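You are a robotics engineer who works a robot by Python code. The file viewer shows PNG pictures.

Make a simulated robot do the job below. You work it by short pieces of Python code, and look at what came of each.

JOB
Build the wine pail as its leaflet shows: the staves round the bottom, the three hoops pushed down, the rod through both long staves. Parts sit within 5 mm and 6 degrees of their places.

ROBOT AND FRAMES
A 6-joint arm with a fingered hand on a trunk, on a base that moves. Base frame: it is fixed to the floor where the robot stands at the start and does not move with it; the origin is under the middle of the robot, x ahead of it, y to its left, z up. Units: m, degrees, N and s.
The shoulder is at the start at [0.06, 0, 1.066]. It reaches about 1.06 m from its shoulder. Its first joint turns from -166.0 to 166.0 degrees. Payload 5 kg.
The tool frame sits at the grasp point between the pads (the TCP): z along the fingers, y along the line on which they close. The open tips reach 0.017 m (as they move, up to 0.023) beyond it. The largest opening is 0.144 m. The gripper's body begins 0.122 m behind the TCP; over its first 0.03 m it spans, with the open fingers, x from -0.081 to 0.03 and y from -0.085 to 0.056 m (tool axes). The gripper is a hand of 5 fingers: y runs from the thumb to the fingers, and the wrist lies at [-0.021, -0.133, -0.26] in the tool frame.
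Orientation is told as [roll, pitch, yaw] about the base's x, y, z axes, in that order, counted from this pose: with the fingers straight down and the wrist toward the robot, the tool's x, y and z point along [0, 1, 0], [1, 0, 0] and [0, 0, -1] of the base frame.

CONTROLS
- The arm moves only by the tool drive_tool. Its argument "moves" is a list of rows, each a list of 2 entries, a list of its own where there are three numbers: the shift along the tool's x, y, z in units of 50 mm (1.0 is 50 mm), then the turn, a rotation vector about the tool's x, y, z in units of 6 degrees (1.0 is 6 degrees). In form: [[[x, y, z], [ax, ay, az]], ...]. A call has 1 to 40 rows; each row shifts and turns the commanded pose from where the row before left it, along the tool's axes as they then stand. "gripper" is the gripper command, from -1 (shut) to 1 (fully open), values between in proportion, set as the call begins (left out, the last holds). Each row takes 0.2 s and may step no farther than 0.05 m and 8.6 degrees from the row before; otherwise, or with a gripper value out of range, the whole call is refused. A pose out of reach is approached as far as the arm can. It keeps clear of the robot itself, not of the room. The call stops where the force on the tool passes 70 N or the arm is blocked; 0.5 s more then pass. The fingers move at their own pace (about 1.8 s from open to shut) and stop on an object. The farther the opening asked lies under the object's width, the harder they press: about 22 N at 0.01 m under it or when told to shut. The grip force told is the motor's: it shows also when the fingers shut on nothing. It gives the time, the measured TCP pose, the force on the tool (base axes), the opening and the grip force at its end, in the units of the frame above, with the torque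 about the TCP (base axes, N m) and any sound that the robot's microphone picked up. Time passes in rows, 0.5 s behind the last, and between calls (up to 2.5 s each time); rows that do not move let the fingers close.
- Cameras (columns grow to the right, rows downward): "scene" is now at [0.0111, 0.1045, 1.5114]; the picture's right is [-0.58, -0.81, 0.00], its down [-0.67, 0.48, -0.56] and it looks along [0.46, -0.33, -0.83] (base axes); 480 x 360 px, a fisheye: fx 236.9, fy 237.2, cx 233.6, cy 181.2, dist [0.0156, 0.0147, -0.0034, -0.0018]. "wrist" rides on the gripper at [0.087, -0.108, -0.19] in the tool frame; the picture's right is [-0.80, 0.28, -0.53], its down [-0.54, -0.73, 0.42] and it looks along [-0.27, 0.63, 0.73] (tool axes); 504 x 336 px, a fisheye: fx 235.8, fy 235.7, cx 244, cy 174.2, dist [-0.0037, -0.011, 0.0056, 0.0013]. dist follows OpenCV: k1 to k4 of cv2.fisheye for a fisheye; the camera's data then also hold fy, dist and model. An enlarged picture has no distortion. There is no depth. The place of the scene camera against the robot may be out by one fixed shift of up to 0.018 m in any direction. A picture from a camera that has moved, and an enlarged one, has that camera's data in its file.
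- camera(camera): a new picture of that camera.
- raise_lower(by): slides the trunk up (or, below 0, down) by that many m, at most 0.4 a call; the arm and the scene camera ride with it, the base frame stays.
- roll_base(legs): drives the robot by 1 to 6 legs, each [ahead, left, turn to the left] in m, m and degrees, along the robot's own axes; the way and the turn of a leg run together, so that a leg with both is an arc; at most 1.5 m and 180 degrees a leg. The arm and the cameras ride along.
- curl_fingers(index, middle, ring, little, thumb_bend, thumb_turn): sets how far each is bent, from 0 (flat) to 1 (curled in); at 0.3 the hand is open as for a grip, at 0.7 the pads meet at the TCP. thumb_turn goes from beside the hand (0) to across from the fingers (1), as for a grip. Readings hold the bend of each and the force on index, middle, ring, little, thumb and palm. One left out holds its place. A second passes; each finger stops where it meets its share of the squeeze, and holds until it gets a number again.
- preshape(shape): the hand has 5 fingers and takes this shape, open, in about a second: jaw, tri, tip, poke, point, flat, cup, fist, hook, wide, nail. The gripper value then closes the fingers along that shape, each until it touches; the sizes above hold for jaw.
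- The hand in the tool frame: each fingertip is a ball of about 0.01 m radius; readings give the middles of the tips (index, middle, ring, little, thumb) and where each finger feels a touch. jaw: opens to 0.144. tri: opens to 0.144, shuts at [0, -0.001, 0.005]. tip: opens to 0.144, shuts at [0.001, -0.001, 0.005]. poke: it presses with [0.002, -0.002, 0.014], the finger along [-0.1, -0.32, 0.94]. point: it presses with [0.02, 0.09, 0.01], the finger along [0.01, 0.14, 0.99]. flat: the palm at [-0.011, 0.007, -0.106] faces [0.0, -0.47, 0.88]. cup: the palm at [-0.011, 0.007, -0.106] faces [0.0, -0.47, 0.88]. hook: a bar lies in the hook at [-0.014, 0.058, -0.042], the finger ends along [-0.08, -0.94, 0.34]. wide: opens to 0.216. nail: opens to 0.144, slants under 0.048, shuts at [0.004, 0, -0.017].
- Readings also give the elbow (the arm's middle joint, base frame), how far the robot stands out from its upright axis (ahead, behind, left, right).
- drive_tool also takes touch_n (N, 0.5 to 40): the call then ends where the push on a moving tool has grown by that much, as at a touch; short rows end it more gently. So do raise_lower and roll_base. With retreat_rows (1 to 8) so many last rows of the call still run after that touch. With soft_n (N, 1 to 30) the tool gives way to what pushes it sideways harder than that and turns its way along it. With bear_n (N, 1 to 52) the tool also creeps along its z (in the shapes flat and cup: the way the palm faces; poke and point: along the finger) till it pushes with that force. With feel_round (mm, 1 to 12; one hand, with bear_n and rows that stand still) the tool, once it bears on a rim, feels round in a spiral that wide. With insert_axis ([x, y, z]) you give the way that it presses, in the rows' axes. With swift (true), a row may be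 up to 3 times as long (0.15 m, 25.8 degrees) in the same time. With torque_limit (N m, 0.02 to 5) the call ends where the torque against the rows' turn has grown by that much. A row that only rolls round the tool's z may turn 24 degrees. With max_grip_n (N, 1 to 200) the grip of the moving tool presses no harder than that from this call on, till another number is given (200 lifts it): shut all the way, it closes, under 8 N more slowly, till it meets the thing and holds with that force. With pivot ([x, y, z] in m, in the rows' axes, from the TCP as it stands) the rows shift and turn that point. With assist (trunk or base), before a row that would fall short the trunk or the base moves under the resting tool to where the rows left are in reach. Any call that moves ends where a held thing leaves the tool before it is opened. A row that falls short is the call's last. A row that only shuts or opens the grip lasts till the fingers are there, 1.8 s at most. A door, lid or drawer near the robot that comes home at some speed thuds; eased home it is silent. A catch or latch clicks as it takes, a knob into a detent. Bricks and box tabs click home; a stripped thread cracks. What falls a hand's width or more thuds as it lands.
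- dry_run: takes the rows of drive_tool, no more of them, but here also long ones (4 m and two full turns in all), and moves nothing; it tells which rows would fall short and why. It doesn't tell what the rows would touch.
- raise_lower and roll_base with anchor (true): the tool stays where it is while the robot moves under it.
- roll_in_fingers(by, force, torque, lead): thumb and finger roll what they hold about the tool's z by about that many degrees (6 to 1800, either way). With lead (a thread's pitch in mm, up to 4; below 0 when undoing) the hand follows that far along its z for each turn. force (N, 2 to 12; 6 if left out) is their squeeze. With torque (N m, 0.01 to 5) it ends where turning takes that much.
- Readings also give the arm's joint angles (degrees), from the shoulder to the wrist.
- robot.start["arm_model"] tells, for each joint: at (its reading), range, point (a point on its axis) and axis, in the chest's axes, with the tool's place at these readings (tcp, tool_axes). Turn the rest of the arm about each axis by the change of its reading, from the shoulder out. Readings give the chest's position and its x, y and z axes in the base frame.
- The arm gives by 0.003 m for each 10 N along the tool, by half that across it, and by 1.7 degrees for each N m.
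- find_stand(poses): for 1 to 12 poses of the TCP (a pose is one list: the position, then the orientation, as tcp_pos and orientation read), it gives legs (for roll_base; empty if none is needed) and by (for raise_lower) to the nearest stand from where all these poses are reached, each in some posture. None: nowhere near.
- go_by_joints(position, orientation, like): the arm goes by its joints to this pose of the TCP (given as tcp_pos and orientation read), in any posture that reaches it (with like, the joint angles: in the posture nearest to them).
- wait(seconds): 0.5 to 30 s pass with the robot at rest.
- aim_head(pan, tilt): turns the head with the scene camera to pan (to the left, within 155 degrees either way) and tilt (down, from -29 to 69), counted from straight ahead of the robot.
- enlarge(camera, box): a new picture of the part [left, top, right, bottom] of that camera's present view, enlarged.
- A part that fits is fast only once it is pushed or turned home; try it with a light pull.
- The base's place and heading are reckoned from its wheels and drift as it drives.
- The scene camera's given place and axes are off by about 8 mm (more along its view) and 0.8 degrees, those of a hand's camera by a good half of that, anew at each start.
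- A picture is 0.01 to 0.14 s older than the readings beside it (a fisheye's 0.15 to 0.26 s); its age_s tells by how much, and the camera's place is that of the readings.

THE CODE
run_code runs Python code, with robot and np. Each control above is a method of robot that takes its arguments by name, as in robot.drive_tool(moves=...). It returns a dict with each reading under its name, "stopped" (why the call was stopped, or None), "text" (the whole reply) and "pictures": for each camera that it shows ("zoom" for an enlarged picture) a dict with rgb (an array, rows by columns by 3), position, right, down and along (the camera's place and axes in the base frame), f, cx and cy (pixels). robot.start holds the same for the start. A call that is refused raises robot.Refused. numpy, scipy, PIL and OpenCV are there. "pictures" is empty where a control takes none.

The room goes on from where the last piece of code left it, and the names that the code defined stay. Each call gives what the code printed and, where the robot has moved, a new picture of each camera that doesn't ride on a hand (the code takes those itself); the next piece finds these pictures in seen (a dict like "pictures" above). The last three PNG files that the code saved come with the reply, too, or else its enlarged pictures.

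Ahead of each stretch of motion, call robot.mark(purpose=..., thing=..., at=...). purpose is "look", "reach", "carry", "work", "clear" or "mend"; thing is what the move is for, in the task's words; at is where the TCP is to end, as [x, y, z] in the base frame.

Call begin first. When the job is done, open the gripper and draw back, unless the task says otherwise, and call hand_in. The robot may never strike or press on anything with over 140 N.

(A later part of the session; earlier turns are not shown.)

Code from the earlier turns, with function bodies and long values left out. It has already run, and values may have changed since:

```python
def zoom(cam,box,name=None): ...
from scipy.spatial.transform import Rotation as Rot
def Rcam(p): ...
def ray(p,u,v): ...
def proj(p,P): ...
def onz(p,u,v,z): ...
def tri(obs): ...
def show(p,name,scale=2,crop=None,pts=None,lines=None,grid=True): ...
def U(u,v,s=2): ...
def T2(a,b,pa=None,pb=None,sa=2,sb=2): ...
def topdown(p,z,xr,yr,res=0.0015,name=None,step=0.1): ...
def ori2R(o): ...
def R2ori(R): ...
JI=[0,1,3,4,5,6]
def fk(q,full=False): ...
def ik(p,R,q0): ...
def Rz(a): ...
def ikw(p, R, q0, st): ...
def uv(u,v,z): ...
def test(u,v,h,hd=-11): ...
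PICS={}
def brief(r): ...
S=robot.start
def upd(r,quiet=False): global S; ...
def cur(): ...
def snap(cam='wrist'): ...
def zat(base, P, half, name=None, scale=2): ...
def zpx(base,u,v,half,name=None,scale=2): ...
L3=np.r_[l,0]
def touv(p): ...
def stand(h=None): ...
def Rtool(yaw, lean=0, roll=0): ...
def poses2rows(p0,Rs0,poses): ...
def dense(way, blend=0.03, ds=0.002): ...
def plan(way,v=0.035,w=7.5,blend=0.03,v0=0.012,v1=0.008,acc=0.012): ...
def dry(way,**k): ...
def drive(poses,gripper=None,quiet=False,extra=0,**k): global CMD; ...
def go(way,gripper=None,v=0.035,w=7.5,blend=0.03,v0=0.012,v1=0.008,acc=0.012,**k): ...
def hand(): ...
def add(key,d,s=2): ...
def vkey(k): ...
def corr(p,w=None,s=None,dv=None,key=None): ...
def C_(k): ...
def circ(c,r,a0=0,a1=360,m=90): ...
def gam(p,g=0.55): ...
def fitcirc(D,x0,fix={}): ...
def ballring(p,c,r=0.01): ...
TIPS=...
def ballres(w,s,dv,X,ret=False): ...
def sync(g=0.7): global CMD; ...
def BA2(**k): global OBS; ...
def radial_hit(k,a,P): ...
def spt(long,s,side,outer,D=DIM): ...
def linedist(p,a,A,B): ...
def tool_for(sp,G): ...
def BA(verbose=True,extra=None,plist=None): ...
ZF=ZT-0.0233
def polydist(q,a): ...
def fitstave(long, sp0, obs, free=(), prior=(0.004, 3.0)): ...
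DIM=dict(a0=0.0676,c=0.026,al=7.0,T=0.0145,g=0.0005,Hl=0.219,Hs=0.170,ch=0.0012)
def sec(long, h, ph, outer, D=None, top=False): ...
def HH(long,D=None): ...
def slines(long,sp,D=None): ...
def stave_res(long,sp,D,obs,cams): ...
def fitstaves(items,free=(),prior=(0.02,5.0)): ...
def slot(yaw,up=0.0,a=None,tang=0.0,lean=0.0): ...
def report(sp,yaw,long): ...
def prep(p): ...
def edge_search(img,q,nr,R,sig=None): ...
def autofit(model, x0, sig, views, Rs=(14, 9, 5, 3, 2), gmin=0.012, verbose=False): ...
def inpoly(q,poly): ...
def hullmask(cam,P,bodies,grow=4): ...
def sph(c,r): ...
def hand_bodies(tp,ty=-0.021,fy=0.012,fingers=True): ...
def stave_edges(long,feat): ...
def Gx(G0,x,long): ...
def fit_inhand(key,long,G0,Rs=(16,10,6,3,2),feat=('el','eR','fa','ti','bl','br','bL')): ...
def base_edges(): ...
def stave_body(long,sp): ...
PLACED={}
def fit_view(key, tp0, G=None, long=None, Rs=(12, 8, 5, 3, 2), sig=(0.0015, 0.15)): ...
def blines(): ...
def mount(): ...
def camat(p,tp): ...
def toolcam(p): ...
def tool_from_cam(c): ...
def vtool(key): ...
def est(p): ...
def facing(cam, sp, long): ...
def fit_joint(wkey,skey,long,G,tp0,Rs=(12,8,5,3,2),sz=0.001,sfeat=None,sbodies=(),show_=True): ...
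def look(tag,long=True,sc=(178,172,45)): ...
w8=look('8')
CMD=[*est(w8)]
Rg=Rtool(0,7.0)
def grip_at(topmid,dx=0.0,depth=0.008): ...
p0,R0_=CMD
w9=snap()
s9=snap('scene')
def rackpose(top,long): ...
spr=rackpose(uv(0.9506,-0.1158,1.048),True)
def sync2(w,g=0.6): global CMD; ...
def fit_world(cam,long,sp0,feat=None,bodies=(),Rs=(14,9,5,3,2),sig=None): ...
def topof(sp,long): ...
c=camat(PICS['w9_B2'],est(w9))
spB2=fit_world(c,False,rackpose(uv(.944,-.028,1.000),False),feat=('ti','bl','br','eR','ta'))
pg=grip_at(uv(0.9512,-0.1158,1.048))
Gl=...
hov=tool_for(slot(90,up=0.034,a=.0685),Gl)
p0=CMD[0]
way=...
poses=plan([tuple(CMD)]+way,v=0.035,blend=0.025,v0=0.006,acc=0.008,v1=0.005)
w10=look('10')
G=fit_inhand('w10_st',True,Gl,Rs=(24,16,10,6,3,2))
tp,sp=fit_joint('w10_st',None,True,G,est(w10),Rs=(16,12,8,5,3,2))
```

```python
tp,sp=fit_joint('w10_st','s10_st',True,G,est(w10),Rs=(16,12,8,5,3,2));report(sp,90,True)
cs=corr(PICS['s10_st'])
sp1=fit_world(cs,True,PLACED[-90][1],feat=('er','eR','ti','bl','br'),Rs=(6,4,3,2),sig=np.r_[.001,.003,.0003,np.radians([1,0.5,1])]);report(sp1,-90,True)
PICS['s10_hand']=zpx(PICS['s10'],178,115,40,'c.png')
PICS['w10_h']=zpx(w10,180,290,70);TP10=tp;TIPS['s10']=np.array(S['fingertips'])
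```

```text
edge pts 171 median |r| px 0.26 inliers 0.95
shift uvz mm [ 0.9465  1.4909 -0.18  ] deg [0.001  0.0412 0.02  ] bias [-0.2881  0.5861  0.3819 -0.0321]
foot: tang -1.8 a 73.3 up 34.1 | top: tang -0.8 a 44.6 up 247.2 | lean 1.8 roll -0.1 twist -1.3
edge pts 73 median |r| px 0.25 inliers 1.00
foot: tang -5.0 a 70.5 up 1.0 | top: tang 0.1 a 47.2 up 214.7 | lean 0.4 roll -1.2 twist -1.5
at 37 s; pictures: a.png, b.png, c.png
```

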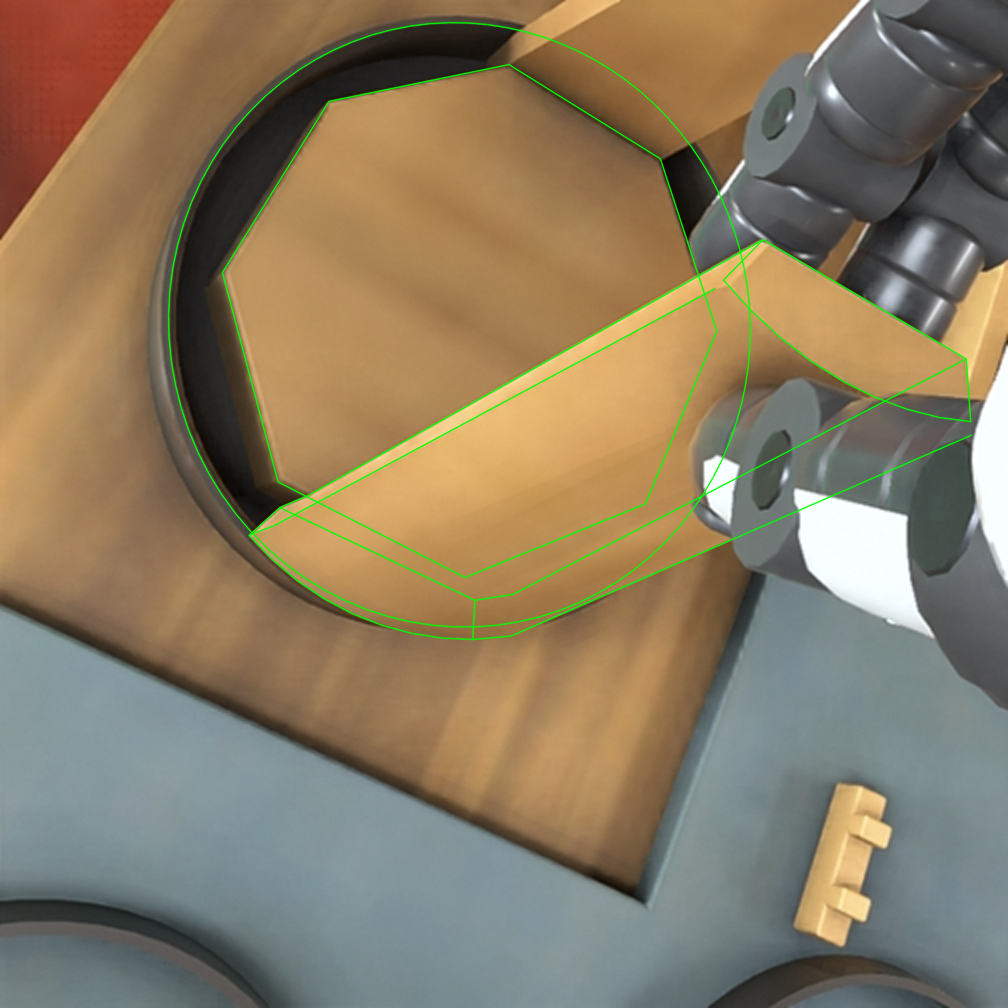

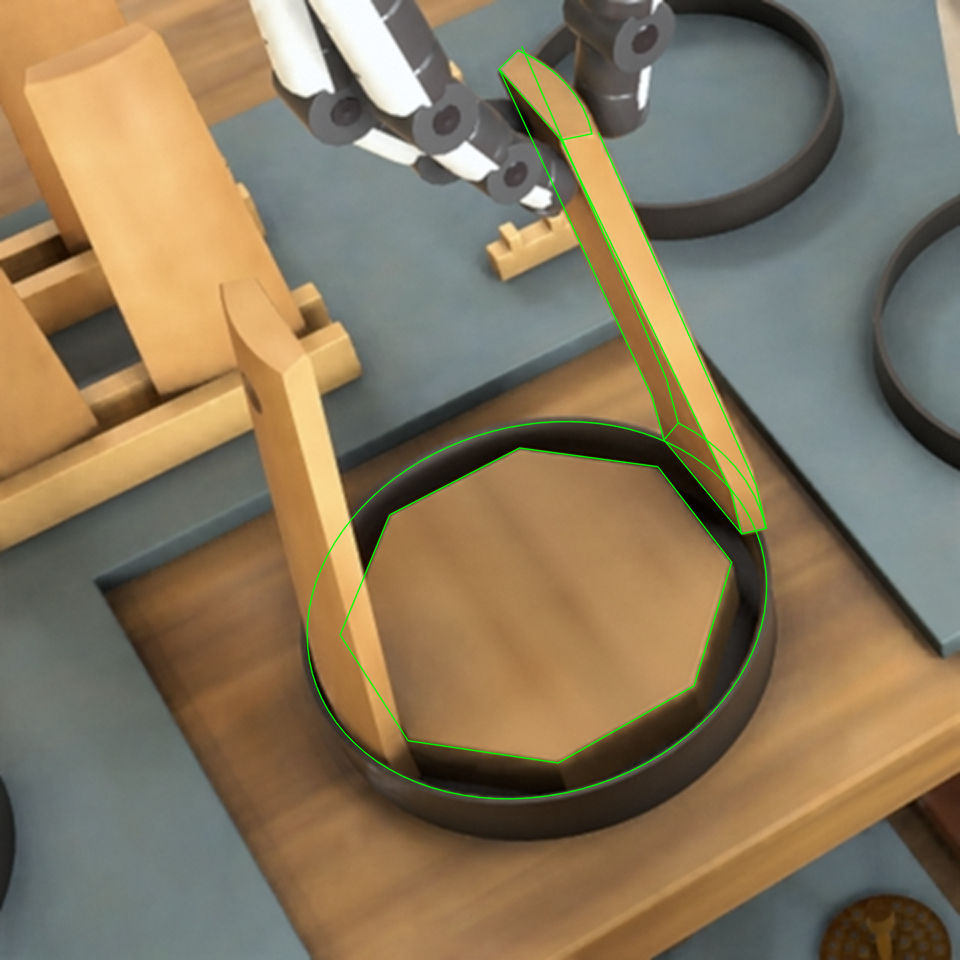

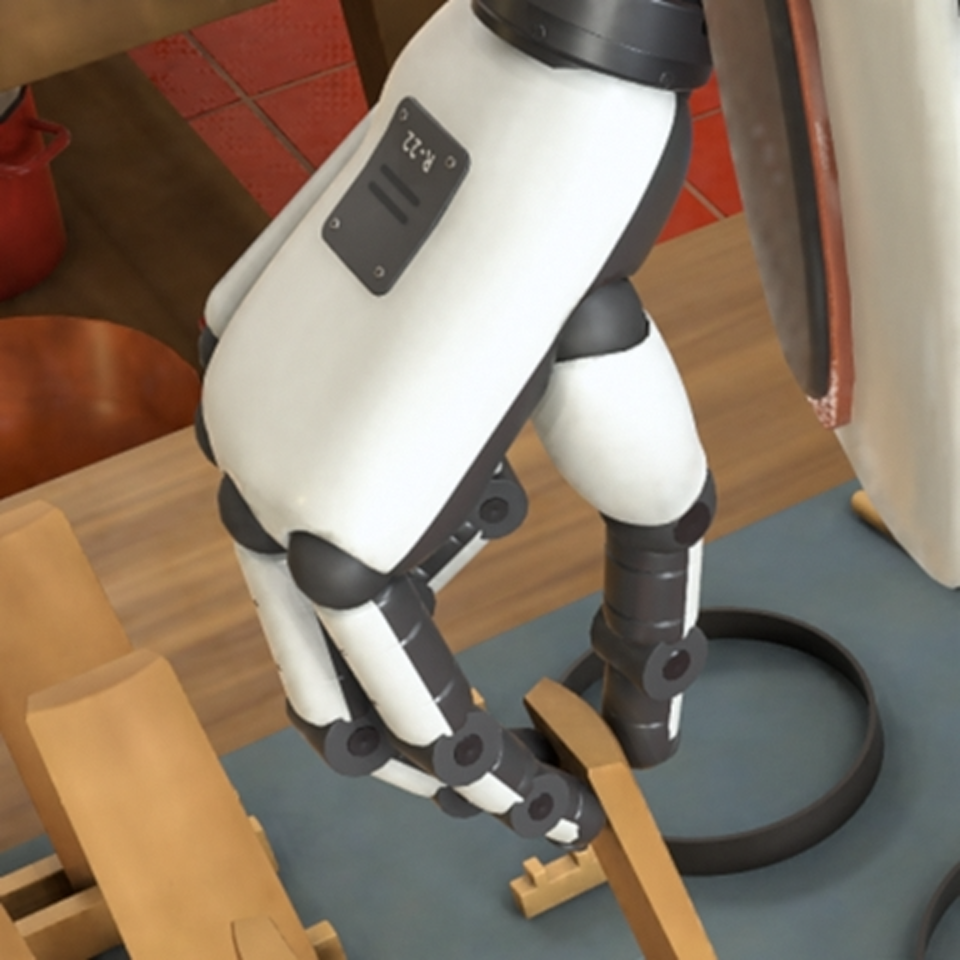

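```python
def insert(yaw,long,G,tp,sp,tang=0.0,lean=(0,0),touch=4):
    global CMD
    CMD=[tp[0].copy(),tp[1].copy()]
    up0=sp[0][2]-ZF
    mouth=tool_for(slot(yaw,up=0.0275,a=.0686,tang=tang,lean=lean[0]),G)
    first=plan([tuple(CMD),mouth],v=0.006,v0=0.004,v1=0.002,acc=0.003,w=1.5)
    seq=[(0.026,.0686),(0.023,.0686),(0.019,.0685),(0.014,.0683),(0.009,.0681),(0.004,.068),(0.001,.0679),(-0.001,.0679),(-0.003,.0679),(-0.0045,.0679)]
    poses=first+[tool_for(slot(yaw,up=u_,a=a_,tang=tang,lean=lean[0]+(lean[1]-lean[0])*np.clip((0.023-u_)/0.02,0,1)),G) for u_,a_ in seq]
    r=drive(poses,touch_n=touch);hand();return r
r=insert(90,True,G,tp,sp)
w11=look('11')
G3=fit_inhand('w11_st',True,G,feat=('el','eR','ti','bl','br'));print(G3[0]-G[0],np.degrees(Rot.from_matrix(G[1].T@G3[1]).as_rotvec()))
tp,sp=fit_joint('w11_st','s11_st',True,G3,est(w11),sfeat=('el','eL','er','ti','bl','br'));report(sp,90,True)
```

```text
{'stopped': "stopped in row 7: the force on the tool changed by as much as was asked; the commanded pose now lies on the row's line, as far along as the tool got", 'clock': 39.1, 'tcp_pos': [0.58, -0.4192, 1.0528], 'orientation': [-0.2, 5.0, 77.1], 'contact_force': [-0.4, 1.2, 0.2], 'wrist_torque': [0.01, 0.03, 0.03], 'gripper_width': 0.0079, 'finger_force': 14.2, 'joint angles': [21.7, 12.4, 0.0, 101.6, 1.6, 95.3, -148.3], 'chest position': [0.0928, -0.2419, 1.1174]}
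   touch : [[0.0118, 0.0053, 0.0058], [-0.0129, 0.0058, 0.0047], None, None, [0.0, -0.0091, 0.0049]]
   joints allow a turn about the tool's z of : [80.0, -20.0]
   stopped in row 7 : the force on the tool changed by as much as was asked; the commanded pose now lies on the row's line, as far along as the tool got
rows 13 uvz [ 0.6504 -0.2986  1.0528] err mm [0. 0. 0.] deg [0. 0. 0.]
{'shape': 'tri', 'bend': [0.68, 0.68, 1.0, 1.0, 0.67, 1.0], 'finger forces': [7.0, 6.1, 0.1, 0.1, 12.8, 0.0], 'fingertips': [[0.0116, 0.0132, 0.0057], [-0.0112, 0.0134, 0.0044], [-0.0359, -0.0066, -0.0934], [-0.0524, -0.0069, -0.0994], [0.0, -0.0176, 0.0044]], 'gripper_width': 0.0079, 'finger_force': 14.2}
edge pts 53 median |r| px 0.07 inliers 1.00
[-0.0004  0.0003 -0.0003] [-0.1127 -0.1907 -0.1177]
edge pts 146 median |r| px 0.27 inliers 0.94
shift uvz mm [1.7201 2.3573 0.1986] deg [-0.4744 -0.0518  0.3104] bias [-0.1995  0.3834  0.488  -0.0116]
foot: tang -3.2 a 67.3 up 22.0 | top: tang -0.3 a 44.7 up 235.9 | lean 0.2 roll -0.7 twist -0.5
at 39 s; pictures: scene, a.png, b.png
```

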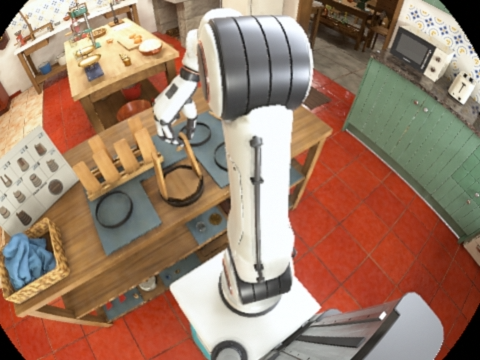

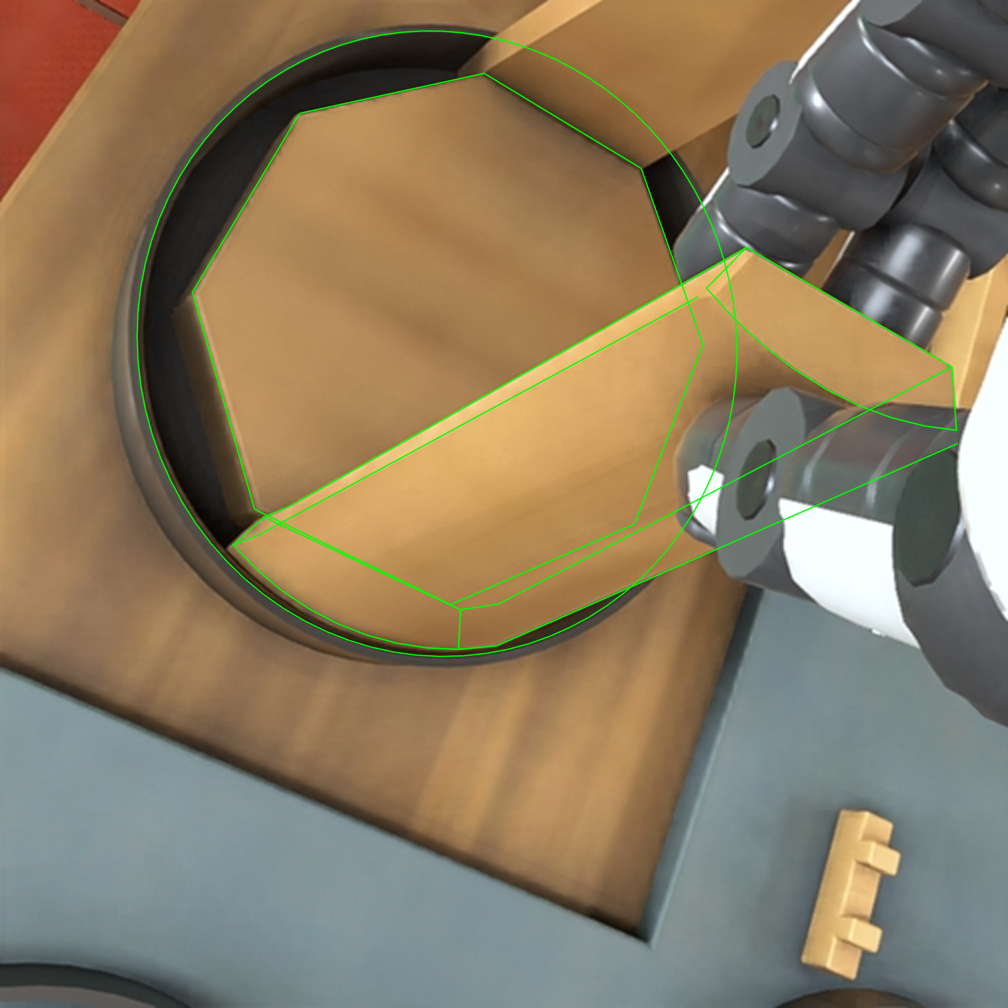

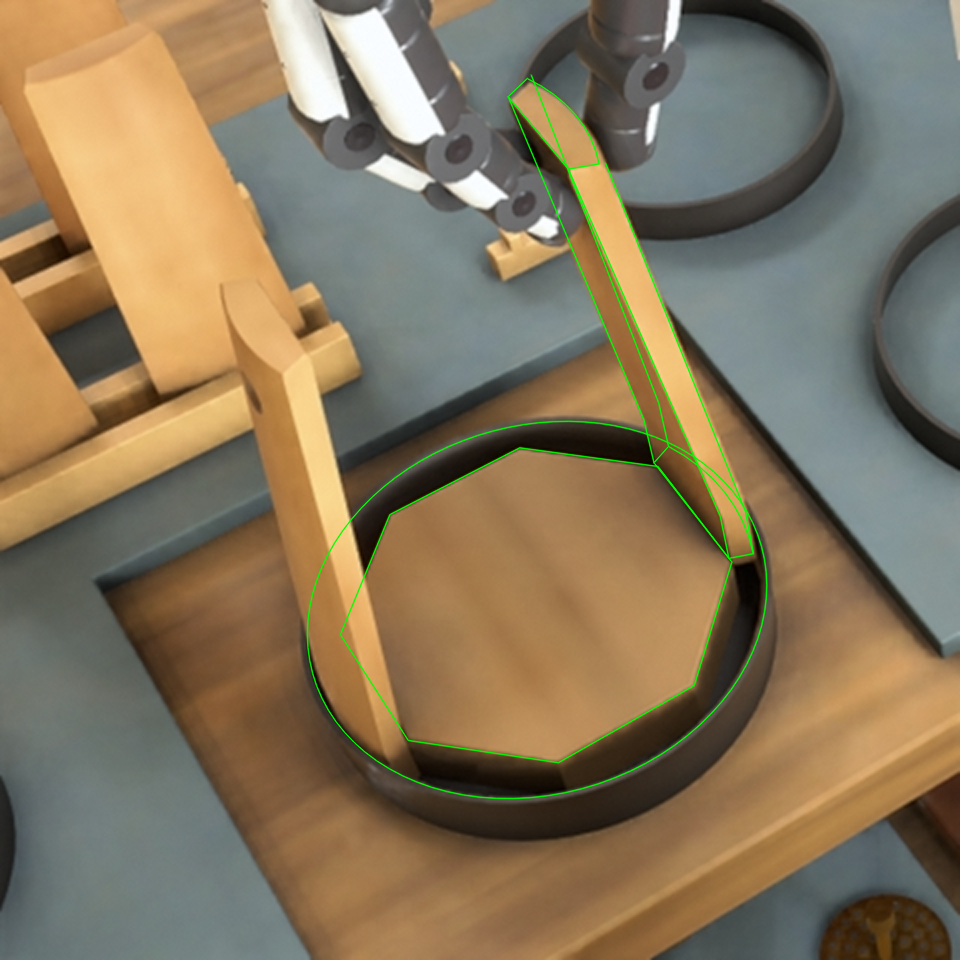

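```python
G3=fit_inhand('w11_st',True,G,Rs=(6,4,3,2));print(G3[0]-G[0],np.degrees(Rot.from_matrix(G[1].T@G3[1]).as_rotvec()))
tp,sp=fit_joint('w11_st','s11_st',True,G3,est(w11),sfeat=('el','eL','er','ti','bl','br','bL'));report(sp,90,True)
print(touv(tp[0]),R2ori(tp[1]),touv(est(w11)[0]),R2ori(est(w11)[1]))
tp2,sp2=fit_joint('w11_st',None,True,G3,est(w11),show_=False);report(sp2,90,True)
zpx(PICS['s11'],196,177,14,'c.png');
```

```text
edge pts 77 median |r| px 0.18 inliers 0.99
[ 0.0007 -0.0009 -0.0003] [ 0.1886  0.2152 -0.2635]
edge pts 151 median |r| px 0.27 inliers 0.93
shift uvz mm [ 2.7532  1.6149 -2.2677] deg [-0.0088  0.1077  0.0684] bias [-0.4059  0.5185  0.4706 -0.0055]
foot: tang -2.1 a 67.6 up 19.5 | top: tang -1.7 a 45.4 up 233.4 | lean 0.1 roll -0.1 twist -0.4
[ 0.6537 -0.2977  1.0496] [-0.0589  5.0802 77.1999] [ 0.651  -0.2993  1.0519] [-0.1623  5.0477 77.1224]
edge pts 28 median |r| px 0.08 inliers 1.00
shift uvz mm [1.7613 0.5899 0.0548] deg [ 0.0042 -0.0146  0.0113] bias [0.0235 0.     0.     0.    ]
foot: tang -1.5 a 68.5 up 21.8 | top: tang -0.7 a 46.5 up 235.7 | lean 0.0 roll -0.2 twist -0.3
at 39 s; pictures: a.png, b.png, c.png
```

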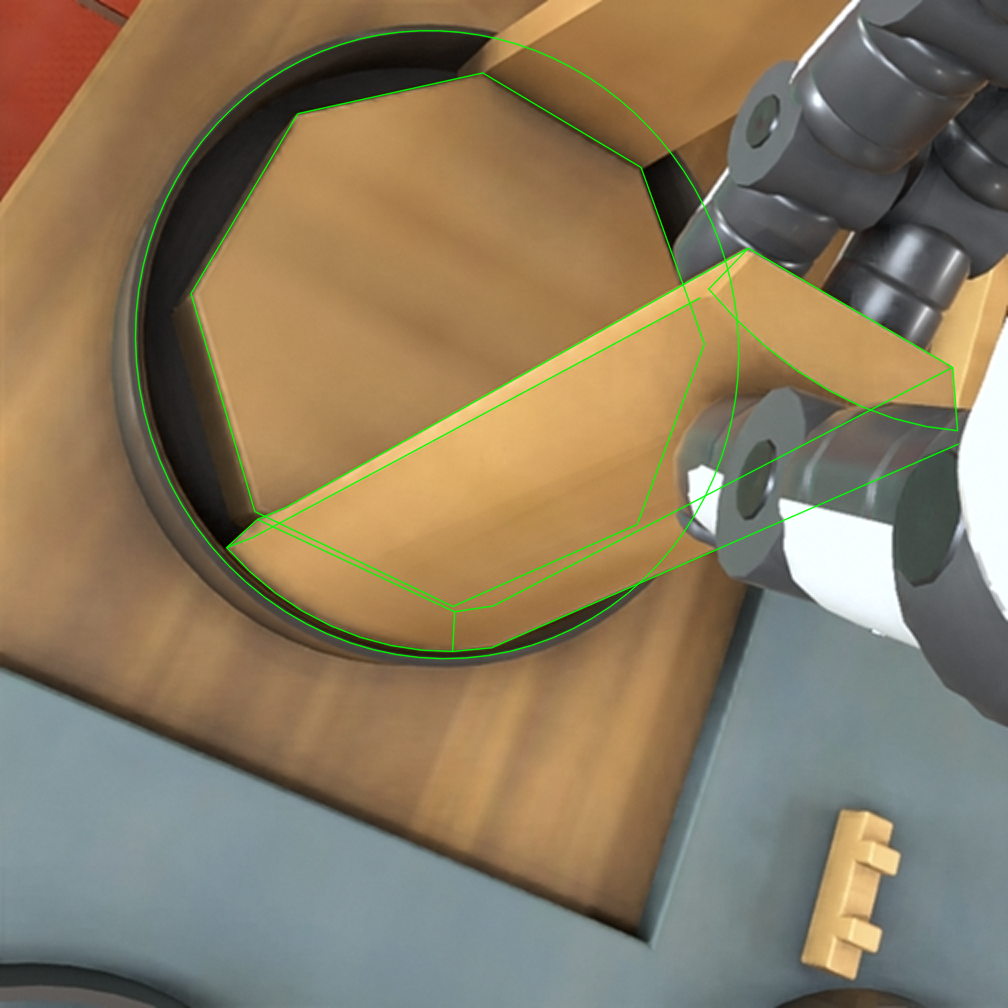

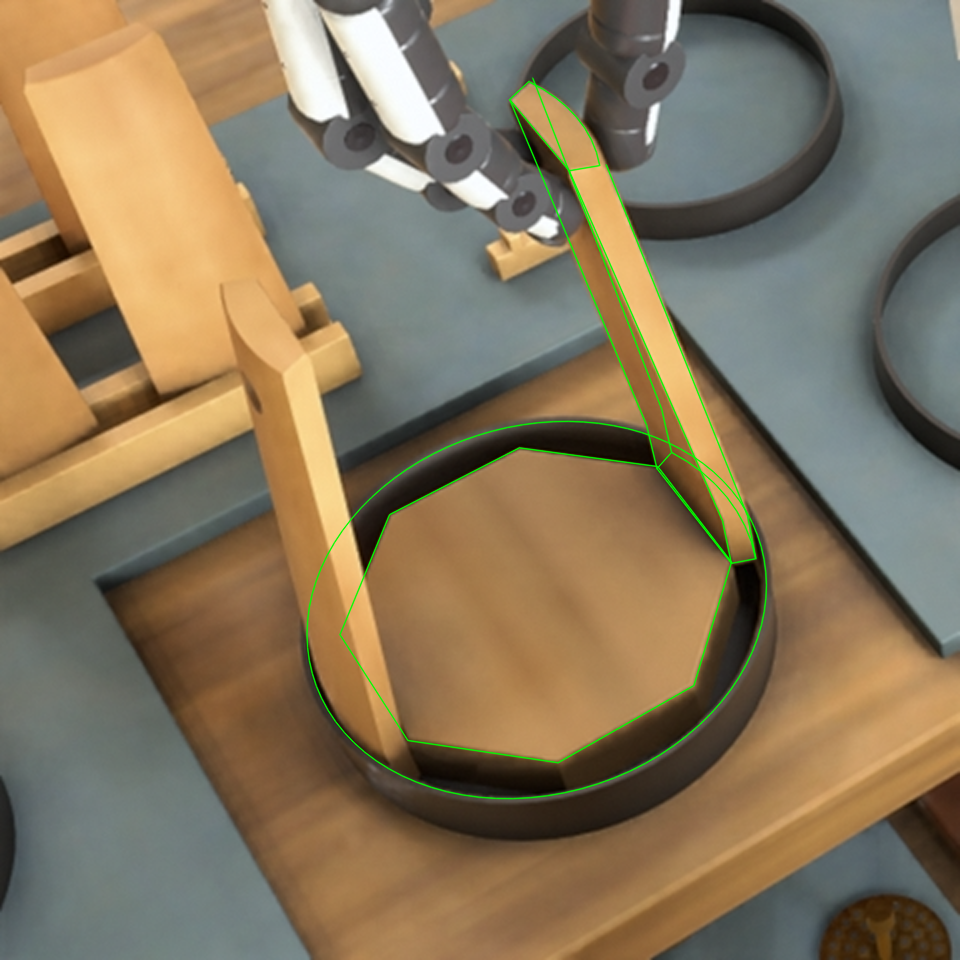

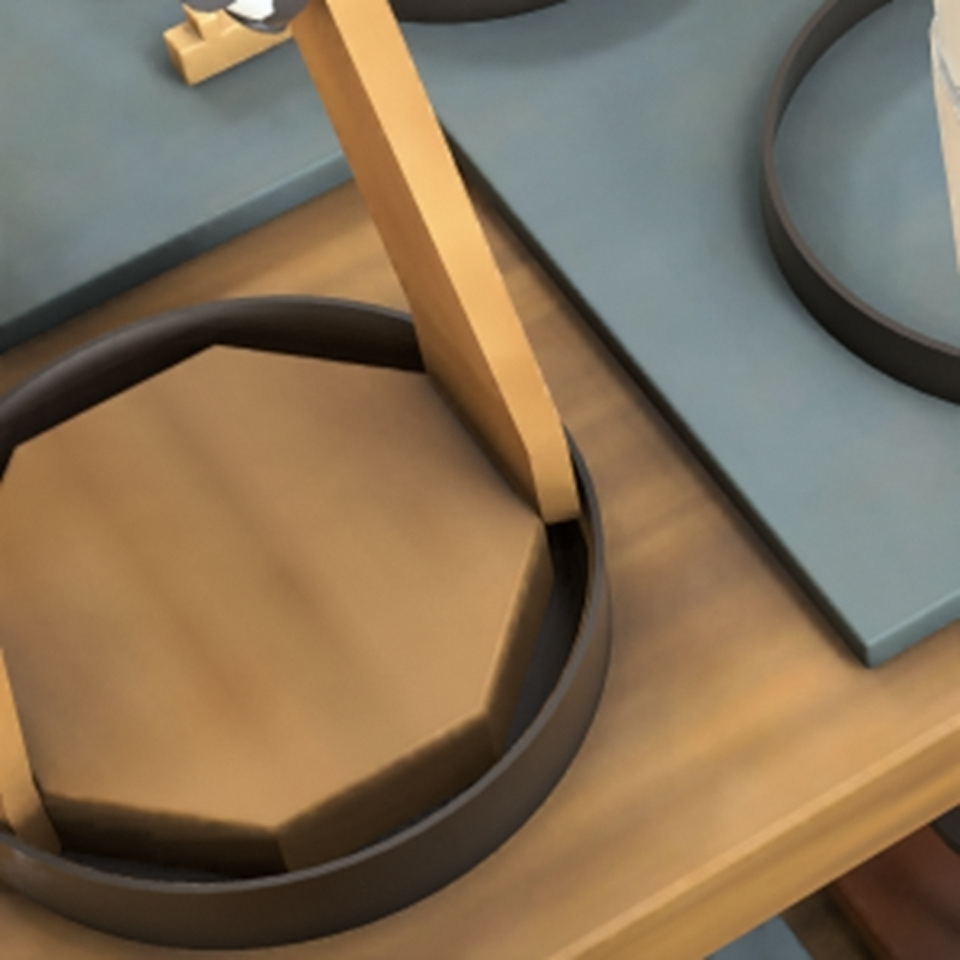

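```python
G=G3;Rh=Rtool(90)
CMD=[*est(w11)];p0,R0_=CMD
d=Rh[:,0]*0.0014-Rh[:,1]*0.0012
poses=[(p0+d*0.7+[0,0,0.0007],R0_),(p0+d+[0,0,0.0005],R0_)]+[(p0+d+Rh[:,1]*i_-[0,0,z_],R0_) for z_,i_ in [(0.002,0),(0.005,0),(0.009,0.0002),(0.013,0.0004),(0.017,0.0006),(0.020,0.0007),(0.0225,0.0007),(0.025,0.0007),(0.027,0.0007)]]
r=drive(poses,touch_n=4);hand()
w12=look('12')
G3=fit_inhand('w12_st',True,G,feat=('el','eR','ti','bl','br'));print(G3[0]-G[0],np.degrees(Rot.from_matrix(G[1].T@G3[1]).as_rotvec()))
tp,sp=fit_joint('w12_st','s12_st',True,G3,est(w12),sfeat=('el','eL','er','ti','bl','br'));report(sp,90,True)
```

```text
{'stopped': "stopped in row 11: the force on the tool changed by as much as was asked; the commanded pose now lies on the row's line, as far along as the tool got", 'clock': 41.8, 'tcp_pos': [0.5781, -0.4173, 1.0304], 'orientation': [-0.2, 5.0, 77.1], 'contact_force': [-0.1, 0.4, 0.4], 'wrist_torque': [-0.01, -0.06, -0.03], 'gripper_width': 0.0093, 'finger_force': 13.8, 'joint angles': [21.7, 13.3, 0.0, 103.6, 3.2, 92.1, -148.5], 'chest position': [0.0928, -0.2419, 1.1173]}
   touch : [[0.0118, 0.0052, 0.0065], [-0.0129, 0.0058, 0.005], None, None, [0.0004, -0.0087, 0.0042]]
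   joints allow a turn about the tool's z of : [80.0, -20.0]
   stopped in row 11 : the force on the tool changed by as much as was asked; the commanded pose now lies on the row's line, as far along as the tool got
rows 11 uvz [ 0.6481 -0.2971  1.0304] err mm [0. 0. 0.] deg [0. 0. 0.]
{'shape': 'tri', 'bend': [0.68, 0.68, 1.0, 1.0, 0.67, 1.0], 'finger forces': [8.3, 6.3, 0.1, 0.0, 14.4, 0.0], 'fingertips': [[0.0132, 0.0127, 0.0066], [-0.0112, 0.0134, 0.0044], [-0.0359, -0.0066, -0.0934], [-0.0524, -0.0069, -0.0994], [0.0, -0.0176, 0.0044]], 'gripper_width': 0.0093, 'finger_force': 13.8}
edge pts 53 median |r| px 0.03 inliers 0.96
[ 0.0001 -0.0002 -0.0005] [ 0.0431 -0.0875  0.388 ]
edge pts 139 median |r| px 0.25 inliers 0.91
shift uvz mm [ 3.7553  1.2707 -1.5891] deg [-0.0554  0.0237  0.5464] bias [-0.5478  0.4797  0.4355 -0.0009]
foot: tang -0.7 a 67.6 up -0.8 | top: tang 0.5 a 45.1 up 213.1 | lean 0.2 roll -0.3 twist -0.5
at 42 s; pictures: scene, a.png, b.png
```

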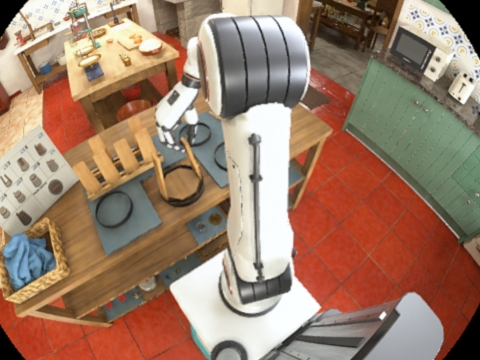

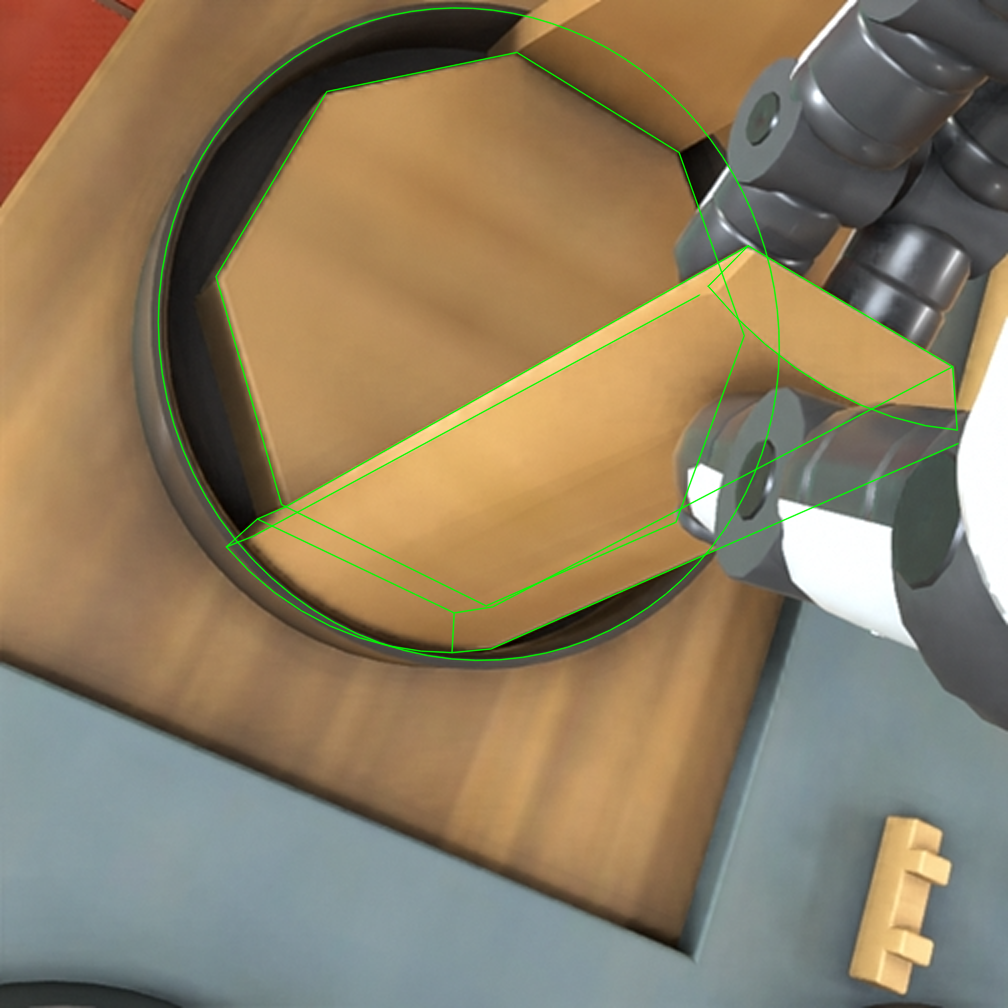

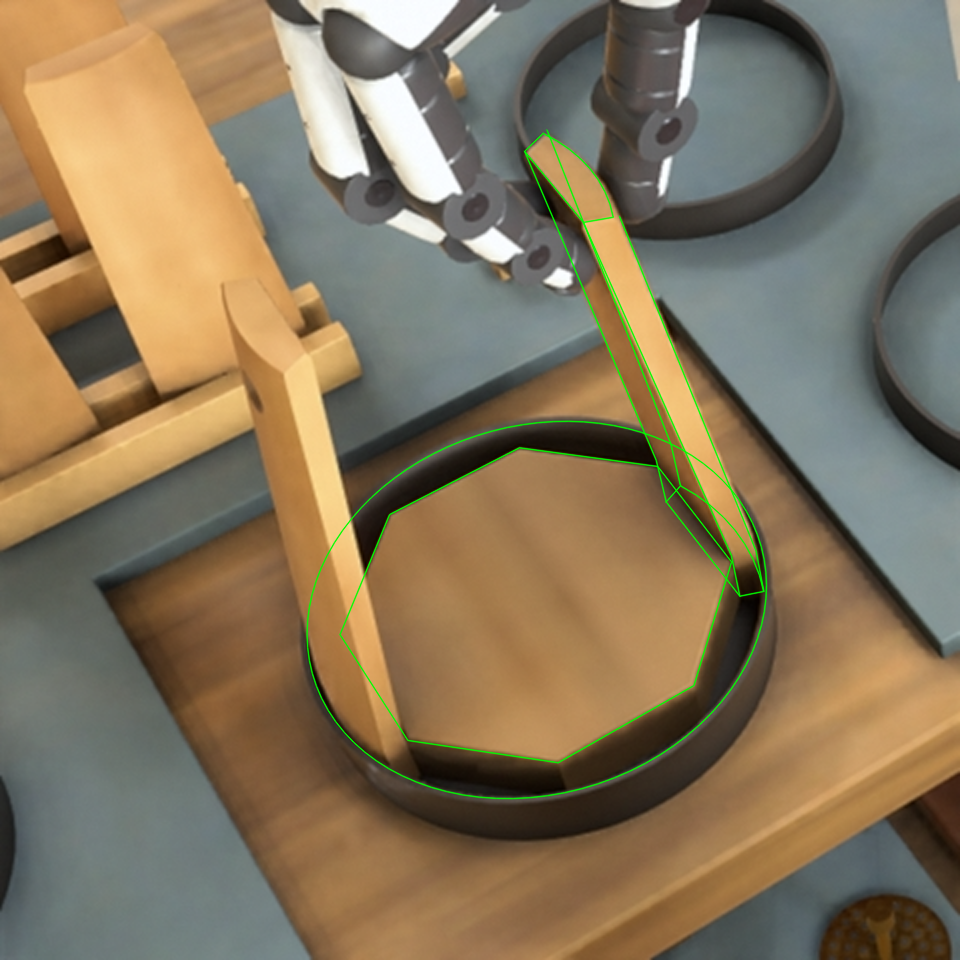

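```python
PLACED[90]=(True,slot(90,tang=-0.0004));PLACED[-90]=(True,slot(-90,tang=0.0005,lean=-0.2));TP12=tp
cs=corr(PICS['s10_hand']);cw=camat(PICS['w10_st'],TP10);cwf=camat(PICS['w10'],TP10)
T_=lambda X,tp=TP10:tp[1].T@(X-tp[0])
for nm,a,b in [('idx DIP',(540,803),(cw,(778,113))),('idx PIP',(468,746),(cwf,(533,326))),('th IP',(676,663),(cw,(771,472))),('th MCP',(690,527),(cw,(942,513)))]:
    X,e=tri([(cs,*U(*a)),(b[0],*U(*b[1]))]);print(nm,T_(X),e)
def onx(c,a,x,tp):
    o,d=ray(c,*U(*a));o=T_(o,tp);d=tp[1].T@d;return o+d*(x-o[0])/d[0]
for nm,a,x in [('mid PIP',(362,740),-0.001),('mid DIP',(452,800),-0.001),('ring DIP',(494,510),-0.024),('idx MCP',(345,570),0.015),('mid MCP',(262,515),-0.011)]:print(nm,onx(cs,a,x,TP10))
c6=C_('s6_top');t6=vtool('w6')
for nm,a,x in [('lit PIP',(626,398),-0.07),('lit DIP',(443,347),-0.067),('mid DIP',(657,437),-0.025),('th IP',(290,445),-0.013),('th MCP',(140,268),-0.014),('ring DIP',(400,345),-0.047),('ring PIP',(665,358),-0.049)]:print(nm,onx(c6,a,x,t6))
c2=C_('s2_hand');t2=vtool('w2');print(S['fingertips'])
```

```text
idx DIP [ 0.0249  0.022  -0.0148] [0.0004, 0.0004]
idx PIP [ 0.0271  0.0333 -0.0478] [0.0009, 0.0009]
th IP [ 0.0131 -0.0319 -0.0236] [0.0001, 0.0001]
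th MCP [ 0.0163 -0.0473 -0.0672] [0.0001, 0.0001]
mid PIP [-0.001   0.0543 -0.0426]
mid DIP [-0.001   0.04   -0.0071]
ring DIP [-0.024  -0.0088 -0.069 ]
idx MCP [ 0.015   0.0401 -0.1073]
mid MCP [-0.011   0.0487 -0.1123]
lit PIP [-0.07    0.0106 -0.0645]
lit DIP [-0.067  -0.0153 -0.0844]
mid DIP [-0.025   0.0299 -0.0109]
th IP [-0.013  -0.03   -0.0272]
th MCP [-0.014  -0.0449 -0.0734]
ring DIP [-0.047  -0.0164 -0.07  ]
ring PIP [-0.049   0.0255 -0.0502]
[[0.0132, 0.0127, 0.0066], [-0.0112, 0.0134, 0.0044], [-0.0359, -0.0066, -0.0934], [-0.0524, -0.0069, -0.0994], [0.0, -0.0176, 0.0044]]
at 42 s; pictures: none, as the robot has not moved
```

```python
from scipy.spatial import ConvexHull
def disc(c,r=0.0115,hw=0.0125):
    a=np.linspace(0,2*np.pi,12,endpoint=False);return np.array([[c[0]+s*hw,c[1]+r*np.cos(t),c[2]+r*np.sin(t)] for s in(-1,0,1) for t in a])
def caps(a,b,r=0.0105,m=4):return np.concatenate([sph(np.array(a)+(np.array(b)-np.array(a))*t,r) for t in np.linspace(0,1,m)])
def hand_cloud(op=0.0):
    # op: extra opening on each side (m)
    F={'idx':[(0.014,0.04,-0.10),(0.014,0.039+op*.5,-0.046),(0.013,0.025+op*.85,-0.016),(0.012,0.0125+op,0.006)],
       'mid':[(-0.011,0.048,-0.105),(-0.012,0.051+op*.5,-0.043),(-0.012,0.033+op*.85,-0.012),(-0.012,0.0125+op,0.005)],
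       'ring':[(-0.035,0.045,-0.10),(-0.037,0.028+op*.3,-0.048),(-0.036,-0.010,-0.063),(-0.036,-0.008,-0.088)],
       'lit':[(-0.06,0.035,-0.11),(-0.059,0.014+op*.3,-0.062),(-0.055,-0.013,-0.078),(-0.052,-0.008,-0.097)],
       'th':[(0,-0.046-op*.4,-0.07),(0,-0.031-op*.8,-0.025),(0,-0.018-op,0.004)]}
    out={}
    for k,J in F.items():
        out[k]=np.concatenate([caps(a,b) for a,b in zip(J[:-1],J[1:])]+[disc(j) for j in J[1:-1]]+[sph(J[0],0.015)])
    return out
def hulls(long,sp):
    H=HH(long);ph=np.linspace(-1,1,7);hs=[]
    for h0,h1 in((0,DIM['c']),(DIM['c'],H)):
        P=np.array([sec(long,h,x,1) for h in(h0,h1) for x in ph]+[sec(long,h,x,0) for h in(h0,h1) for x in(-1,1)])
        hs.append(ConvexHull(sp[0]+P@sp[1].T).equations)
    return hs
def clear(P,hs):return min((P@h[:,:3].T+h[:,3]).max(1).min() for h in hs)
def stave_cloud(long):
    return np.array([sec(long,h,x,o) for h in np.linspace(0,HH(long),22) for x,o in((-1,0),(0,0),(1,0),(-1,1),(-.5,1),(0,1),(.5,1),(1,1))])
def Gfor(roll,dx,depth,long=False):
    # stave pose in the tool frame; the hand is rolled toward +x and its TCP lies dx left of the stave's middle
    Rs=Rot.from_euler('x',7,degrees=True).as_matrix();Rt=Rs@Rot.from_euler('y',-roll,degrees=True).as_matrix()
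    pt=sec(long,HH(long),0,0)+Rs@[dx,-0.0035,depth]
    return Rt.T@(-pt),Rt.T
def evalgrip(yaw,present,roll,dx,depth,op):
    t=tool_for(slot(yaw),Gfor(roll,dx,depth));res={}
    hs=sum([hulls(abs(y)==90,slot(y)) for y in present],[])
    for k,P in hand_cloud(op).items():res[k]=round(1000*clear(t[0]+P@t[1].T,hs),1)
    return res
for yaw,present,opts in[(-135,[90,-90],[(20,0,.012),(25,0,.012),(25,.004,.012),(30,.004,.013),(30,.006,.013)]),(-225,[90,-90,-135],[(0,0,.008),(0,-.004,.008),(-5,-.004,.008),(5,-.005,.008)]),(-180,[90,-90,-135,-225],[(0,0,.008),(10,0,.009),(13,0.001,.009),(16,.001,.01)])]:
    for o in opts:print(yaw,o,evalgrip(yaw,present,*o,0),evalgrip(yaw,present,*o,0.012))
```

```text
-135 (20, 0, 0.012) {'idx': np.float64(13.7), 'mid': np.float64(2.3), 'ring': np.float64(0.7), 'lit': np.float64(4.4), 'th': np.float64(18.0)} {'idx': np.float64(12.3), 'mid': np.float64(10.8), 'ring': np.float64(1.2), 'lit': np.float64(4.8), 'th': np.float64(22.5)}
-135 (25, 0, 0.012) {'idx': np.float64(16.3), 'mid': np.float64(2.4), 'ring': np.float64(4.3), 'lit': np.float64(6.5), 'th': np.float64(17.4)} {'idx': np.float64(14.5), 'mid': np.float64(10.9), 'ring': np.float64(5.5), 'lit': np.float64(8.1), 'th': np.float64(22.0)}
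-135 (25, 0.004, 0.012) {'idx': np.float64(17.1), 'mid': np.float64(5.2), 'ring': np.float64(6.8), 'lit': np.float64(8.5), 'th': np.float64(21.1)} {'idx': np.float64(13.5), 'mid': np.float64(13.6), 'ring': np.float64(6.6), 'lit': np.float64(8.1), 'th': np.float64(25.7)}
-135 (30, 0.004, 0.013) {'idx': np.float64(17.9), 'mid': np.float64(5.3), 'ring': np.float64(9.6), 'lit': np.float64(9.4), 'th': np.float64(20.6)} {'idx': np.float64(15.6), 'mid': np.float64(9.5), 'ring': np.float64(9.2), 'lit': np.float64(12.0), 'th': np.float64(25.2)}
-135 (30, 0.006, 0.013) {'idx': np.float64(18.7), 'mid': np.float64(6.7), 'ring': np.float64(11.5), 'lit': np.float64(10.8), 'th': np.float64(22.5)} {'idx': np.float64(15.6), 'mid': np.float64(9.5), 'ring': np.float64(11.0), 'lit': np.float64(12.7), 'th': np.float64(27.1)}
-225 (0, 0, 0.008) {'idx': np.float64(2.7), 'mid': np.float64(22.0), 'ring': np.float64(17.7), 'lit': np.float64(30.8), 'th': np.float64(16.1)} {'idx': np.float64(11.1), 'mid': np.float64(17.9), 'ring': np.float64(17.6), 'lit': np.float64(30.2), 'th': np.float64(19.8)}
-225 (0, -0.004, 0.008) {'idx': np.float64(5.6), 'mid': np.float64(19.2), 'ring': np.float64(16.2), 'lit': np.float64(32.4), 'th': np.float64(19.8)} {'idx': np.float64(13.9), 'mid': np.float64(15.1), 'ring': np.float64(16.0), 'lit': np.float64(31.3), 'th': np.float64(23.5)}
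-225 (-5, -0.004, 0.008) {'idx': np.float64(5.2), 'mid': np.float64(16.7), 'ring': np.float64(16.9), 'lit': np.float64(33.5), 'th': np.float64(21.8)} {'idx': np.float64(13.7), 'mid': np.float64(12.6), 'ring': np.float64(15.8), 'lit': np.float64(32.4), 'th': np.float64(25.5)}
-225 (5, -0.005, 0.008) {'idx': np.float64(6.5), 'mid': np.float64(20.9), 'ring': np.float64(19.1), 'lit': np.float64(33.6), 'th': np.float64(18.7)} {'idx': np.float64(13.7), 'mid': np.float64(16.8), 'ring': np.float64(18.8), 'lit': np.float64(33.0), 'th': np.float64(22.3)}
-180 (0, 0, 0.008) {'idx': np.float64(2.7), 'mid': np.float64(2.7), 'ring': np.float64(-3.2), 'lit': np.float64(3.3), 'th': np.float64(17.0)} {'idx': np.float64(11.1), 'mid': np.float64(11.3), 'ring': np.float64(-3.2), 'lit': np.float64(2.1), 'th': np.float64(20.6)}
-180 (10, 0, 0.009) {'idx': np.float64(2.3), 'mid': np.float64(2.2), 'ring': np.float64(4.9), 'lit': np.float64(7.1), 'th': np.float64(14.2)} {'idx': np.float64(9.6), 'mid': np.float64(10.8), 'ring': np.float64(4.9), 'lit': np.float64(4.5), 'th': np.float64(17.3)}
-180 (13, 0.001, 0.009) {'idx': np.float64(1.3), 'mid': np.float64(2.9), 'ring': np.float64(8.0), 'lit': np.float64(9.1), 'th': np.float64(12.6)} {'idx': np.float64(6.8), 'mid': np.float64(11.4), 'ring': np.float64(8.0), 'lit': np.float64(6.9), 'th': np.float64(17.7)}
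-180 (16, 0.001, 0.01) {'idx': np.float64(1.0), 'mid': np.float64(2.9), 'ring': np.float64(10.3), 'lit': np.float64(10.3), 'th': np.float64(11.9)} {'idx': np.float64(4.2), 'mid': np.float64(11.4), 'ring': np.float64(10.4), 'lit': np.float64(8.2), 'th': np.float64(18.2)}
at 42 s; pictures: none, as the robot has not moved
```

```python
GA=Gfor(28,.005,.013);GB=Gfor(0,-.004,.008);GM=Gfor(12,0,.009)
RACK={'F1':uv(.8498,.0604,.9995),'F2':uv(.8492,-.0278,.9995),'F3':uv(.8486,-.1155,.9995),'F4':uv(.8477,-.2031,.9995),'B2':uv(.945,-.0285,.9995),'B4':uv(.942,-.2037,.9995)}
def rails():
    out=[]
    for u0,u1 in((.806,.841),(.902,.937)):
        out.append(ConvexHull([uv(u,v,z) for u in(u0,u1) for v in(-.255,.11) for z in(.82,.853)]).equations)
    return out
def checkpath(poses,G=None,long=False,op=0.0,skip=(),qs=True,userails=False):
    obs={k:hulls(False,rackpose(v,False)) for k,v in RACK.items() if k not in skip}
    obs.update({k:hulls(*v) for k,v in PLACED.items() if k not in skip})
    Hc=np.concatenate(list(hand_cloud(op).values()));Sc=stave_cloud(long);q=np.array(S['joint angles']);st=stand();worst={}
    prev=tuple(CMD)
    Q=[]
    for i,t in enumerate(poses):
        mid=((prev[0]+t[0])/2,Rot.from_matrix([prev[1],t[1]]).mean().as_matrix());prev=t
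        for tt in (mid,t):
            cl={'hand':tt[0]+Hc@tt[1].T}
            if G is not None:cl['held']=tt[0]+(G[0]+Sc@G[1].T)@tt[1].T
            for a,P in cl.items():
                for k,hs in obs.items():
                    c=clear(P,hs)
                    if c<worst.get((a,k),(1,))[0]:worst[(a,k)]=(c,i)
        if qs:
            q,e=ikw(t[0],t[1],q,st);Q.append(np.r_[q[JI],e*1000])
    print(len(poses),'rows; clear mm',{k:(round(float(v[0])*1000,1),v[1]) for k,v in worst.items() if v[0]<0.025})
    if qs:Q=np.array(Q);print('q min',Q.min(0).round(),'max',Q.max(0).round(),'step',np.abs(np.diff(Q,axis=0)).max(0).round(),'min|j6|',np.abs(Q[:,4]).min().round())
for nm,yaw,Gs in(('F4',-135,GA),('F3',-225,GB),('F2',-180,GM),('F1',45,GA),('B2',-45,GB),('B4',0,GM)):
    t=tool_for(rackpose(RACK[nm],False),Gs);q,e=ikw(*t,[0,20,0,90,-10,40,0],stand());print(nm,q[JI].round(),round(e,4))
    for y in np.linspace(0,yaw,10):
        t=tool_for(slot(y,up=.036,a=.08),Gs);q,e=ikw(*t,q,stand())
    print('  hover',q[JI].round(),round(e,4));q,e=ikw(*tool_for(slot(yaw),Gs),q,stand());print('  down',q[JI].round(),round(e,4))
    q,e=ikw(*tool_for(slot(yaw,up=.085),Gs),q,stand());print('  clear',q[JI].round(),round(e,4))
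```

```text
F4 [-13.  25.  96. -60.  48.  21.] 0.0
  hover [ -2.  39.  70. -60. 142.  70.] 0.0
  down [ -1.  39.  75. -54. 133.  77.] 0.0
  clear [ -1.  35.  69. -70. 154.  60.] 0.0
F3 [ -9.  23.  96. -17.  37.   4.] 0.0
  hover [ 12.  29.  81. -23. 117. 172.] 0.0
  down [ 12.  30.  85. -20. 111. 172.] 0.0094
  clear [ 11.  26.  80. -27. 124. 170.] 0.0
F2 [-23.  29.  87. -44.  50.  23.] 0.0
  hover [  5.  33.  76. -39. 128. 124.] 0.0
  down [  5.  33.  82. -34. 119. 128.] 0.0
  clear [  5.  29.  75. -44. 136. 119.] 0.0
F1 [-36.  43.  68. -63.  74.  22.] 0.0
  hover [  15.  -23.  145.   29.   30. -108.] 0.0
  down [  13.  -18.  147.   41.   22. -115.] 0.0001
  clear [ 13. -26. 140.  17.  36. -97.] 0.0
B2 [-15.  41.  67. -24.  50.   7.] 0.0
  hover [-14. -14. 134. -50.  57.  64.] 0.0
  down [-12. -10. 136. -51.  50.  69.] 0.0
  clear [-12. -16. 129. -48.  63.  55.] 0.0
B4 [ -5.  37.  74. -31.  47.  -1.] 0.0
  hover [ -2. -21. 140. -29.  37.   2.] 0.0
  down [ -2. -16. 141. -32.  30.   9.] 0.0
  clear [ -2. -22. 134. -28.  46.  -5.] 0.0
at 42 s; pictures: none, as the robot has not moved
```

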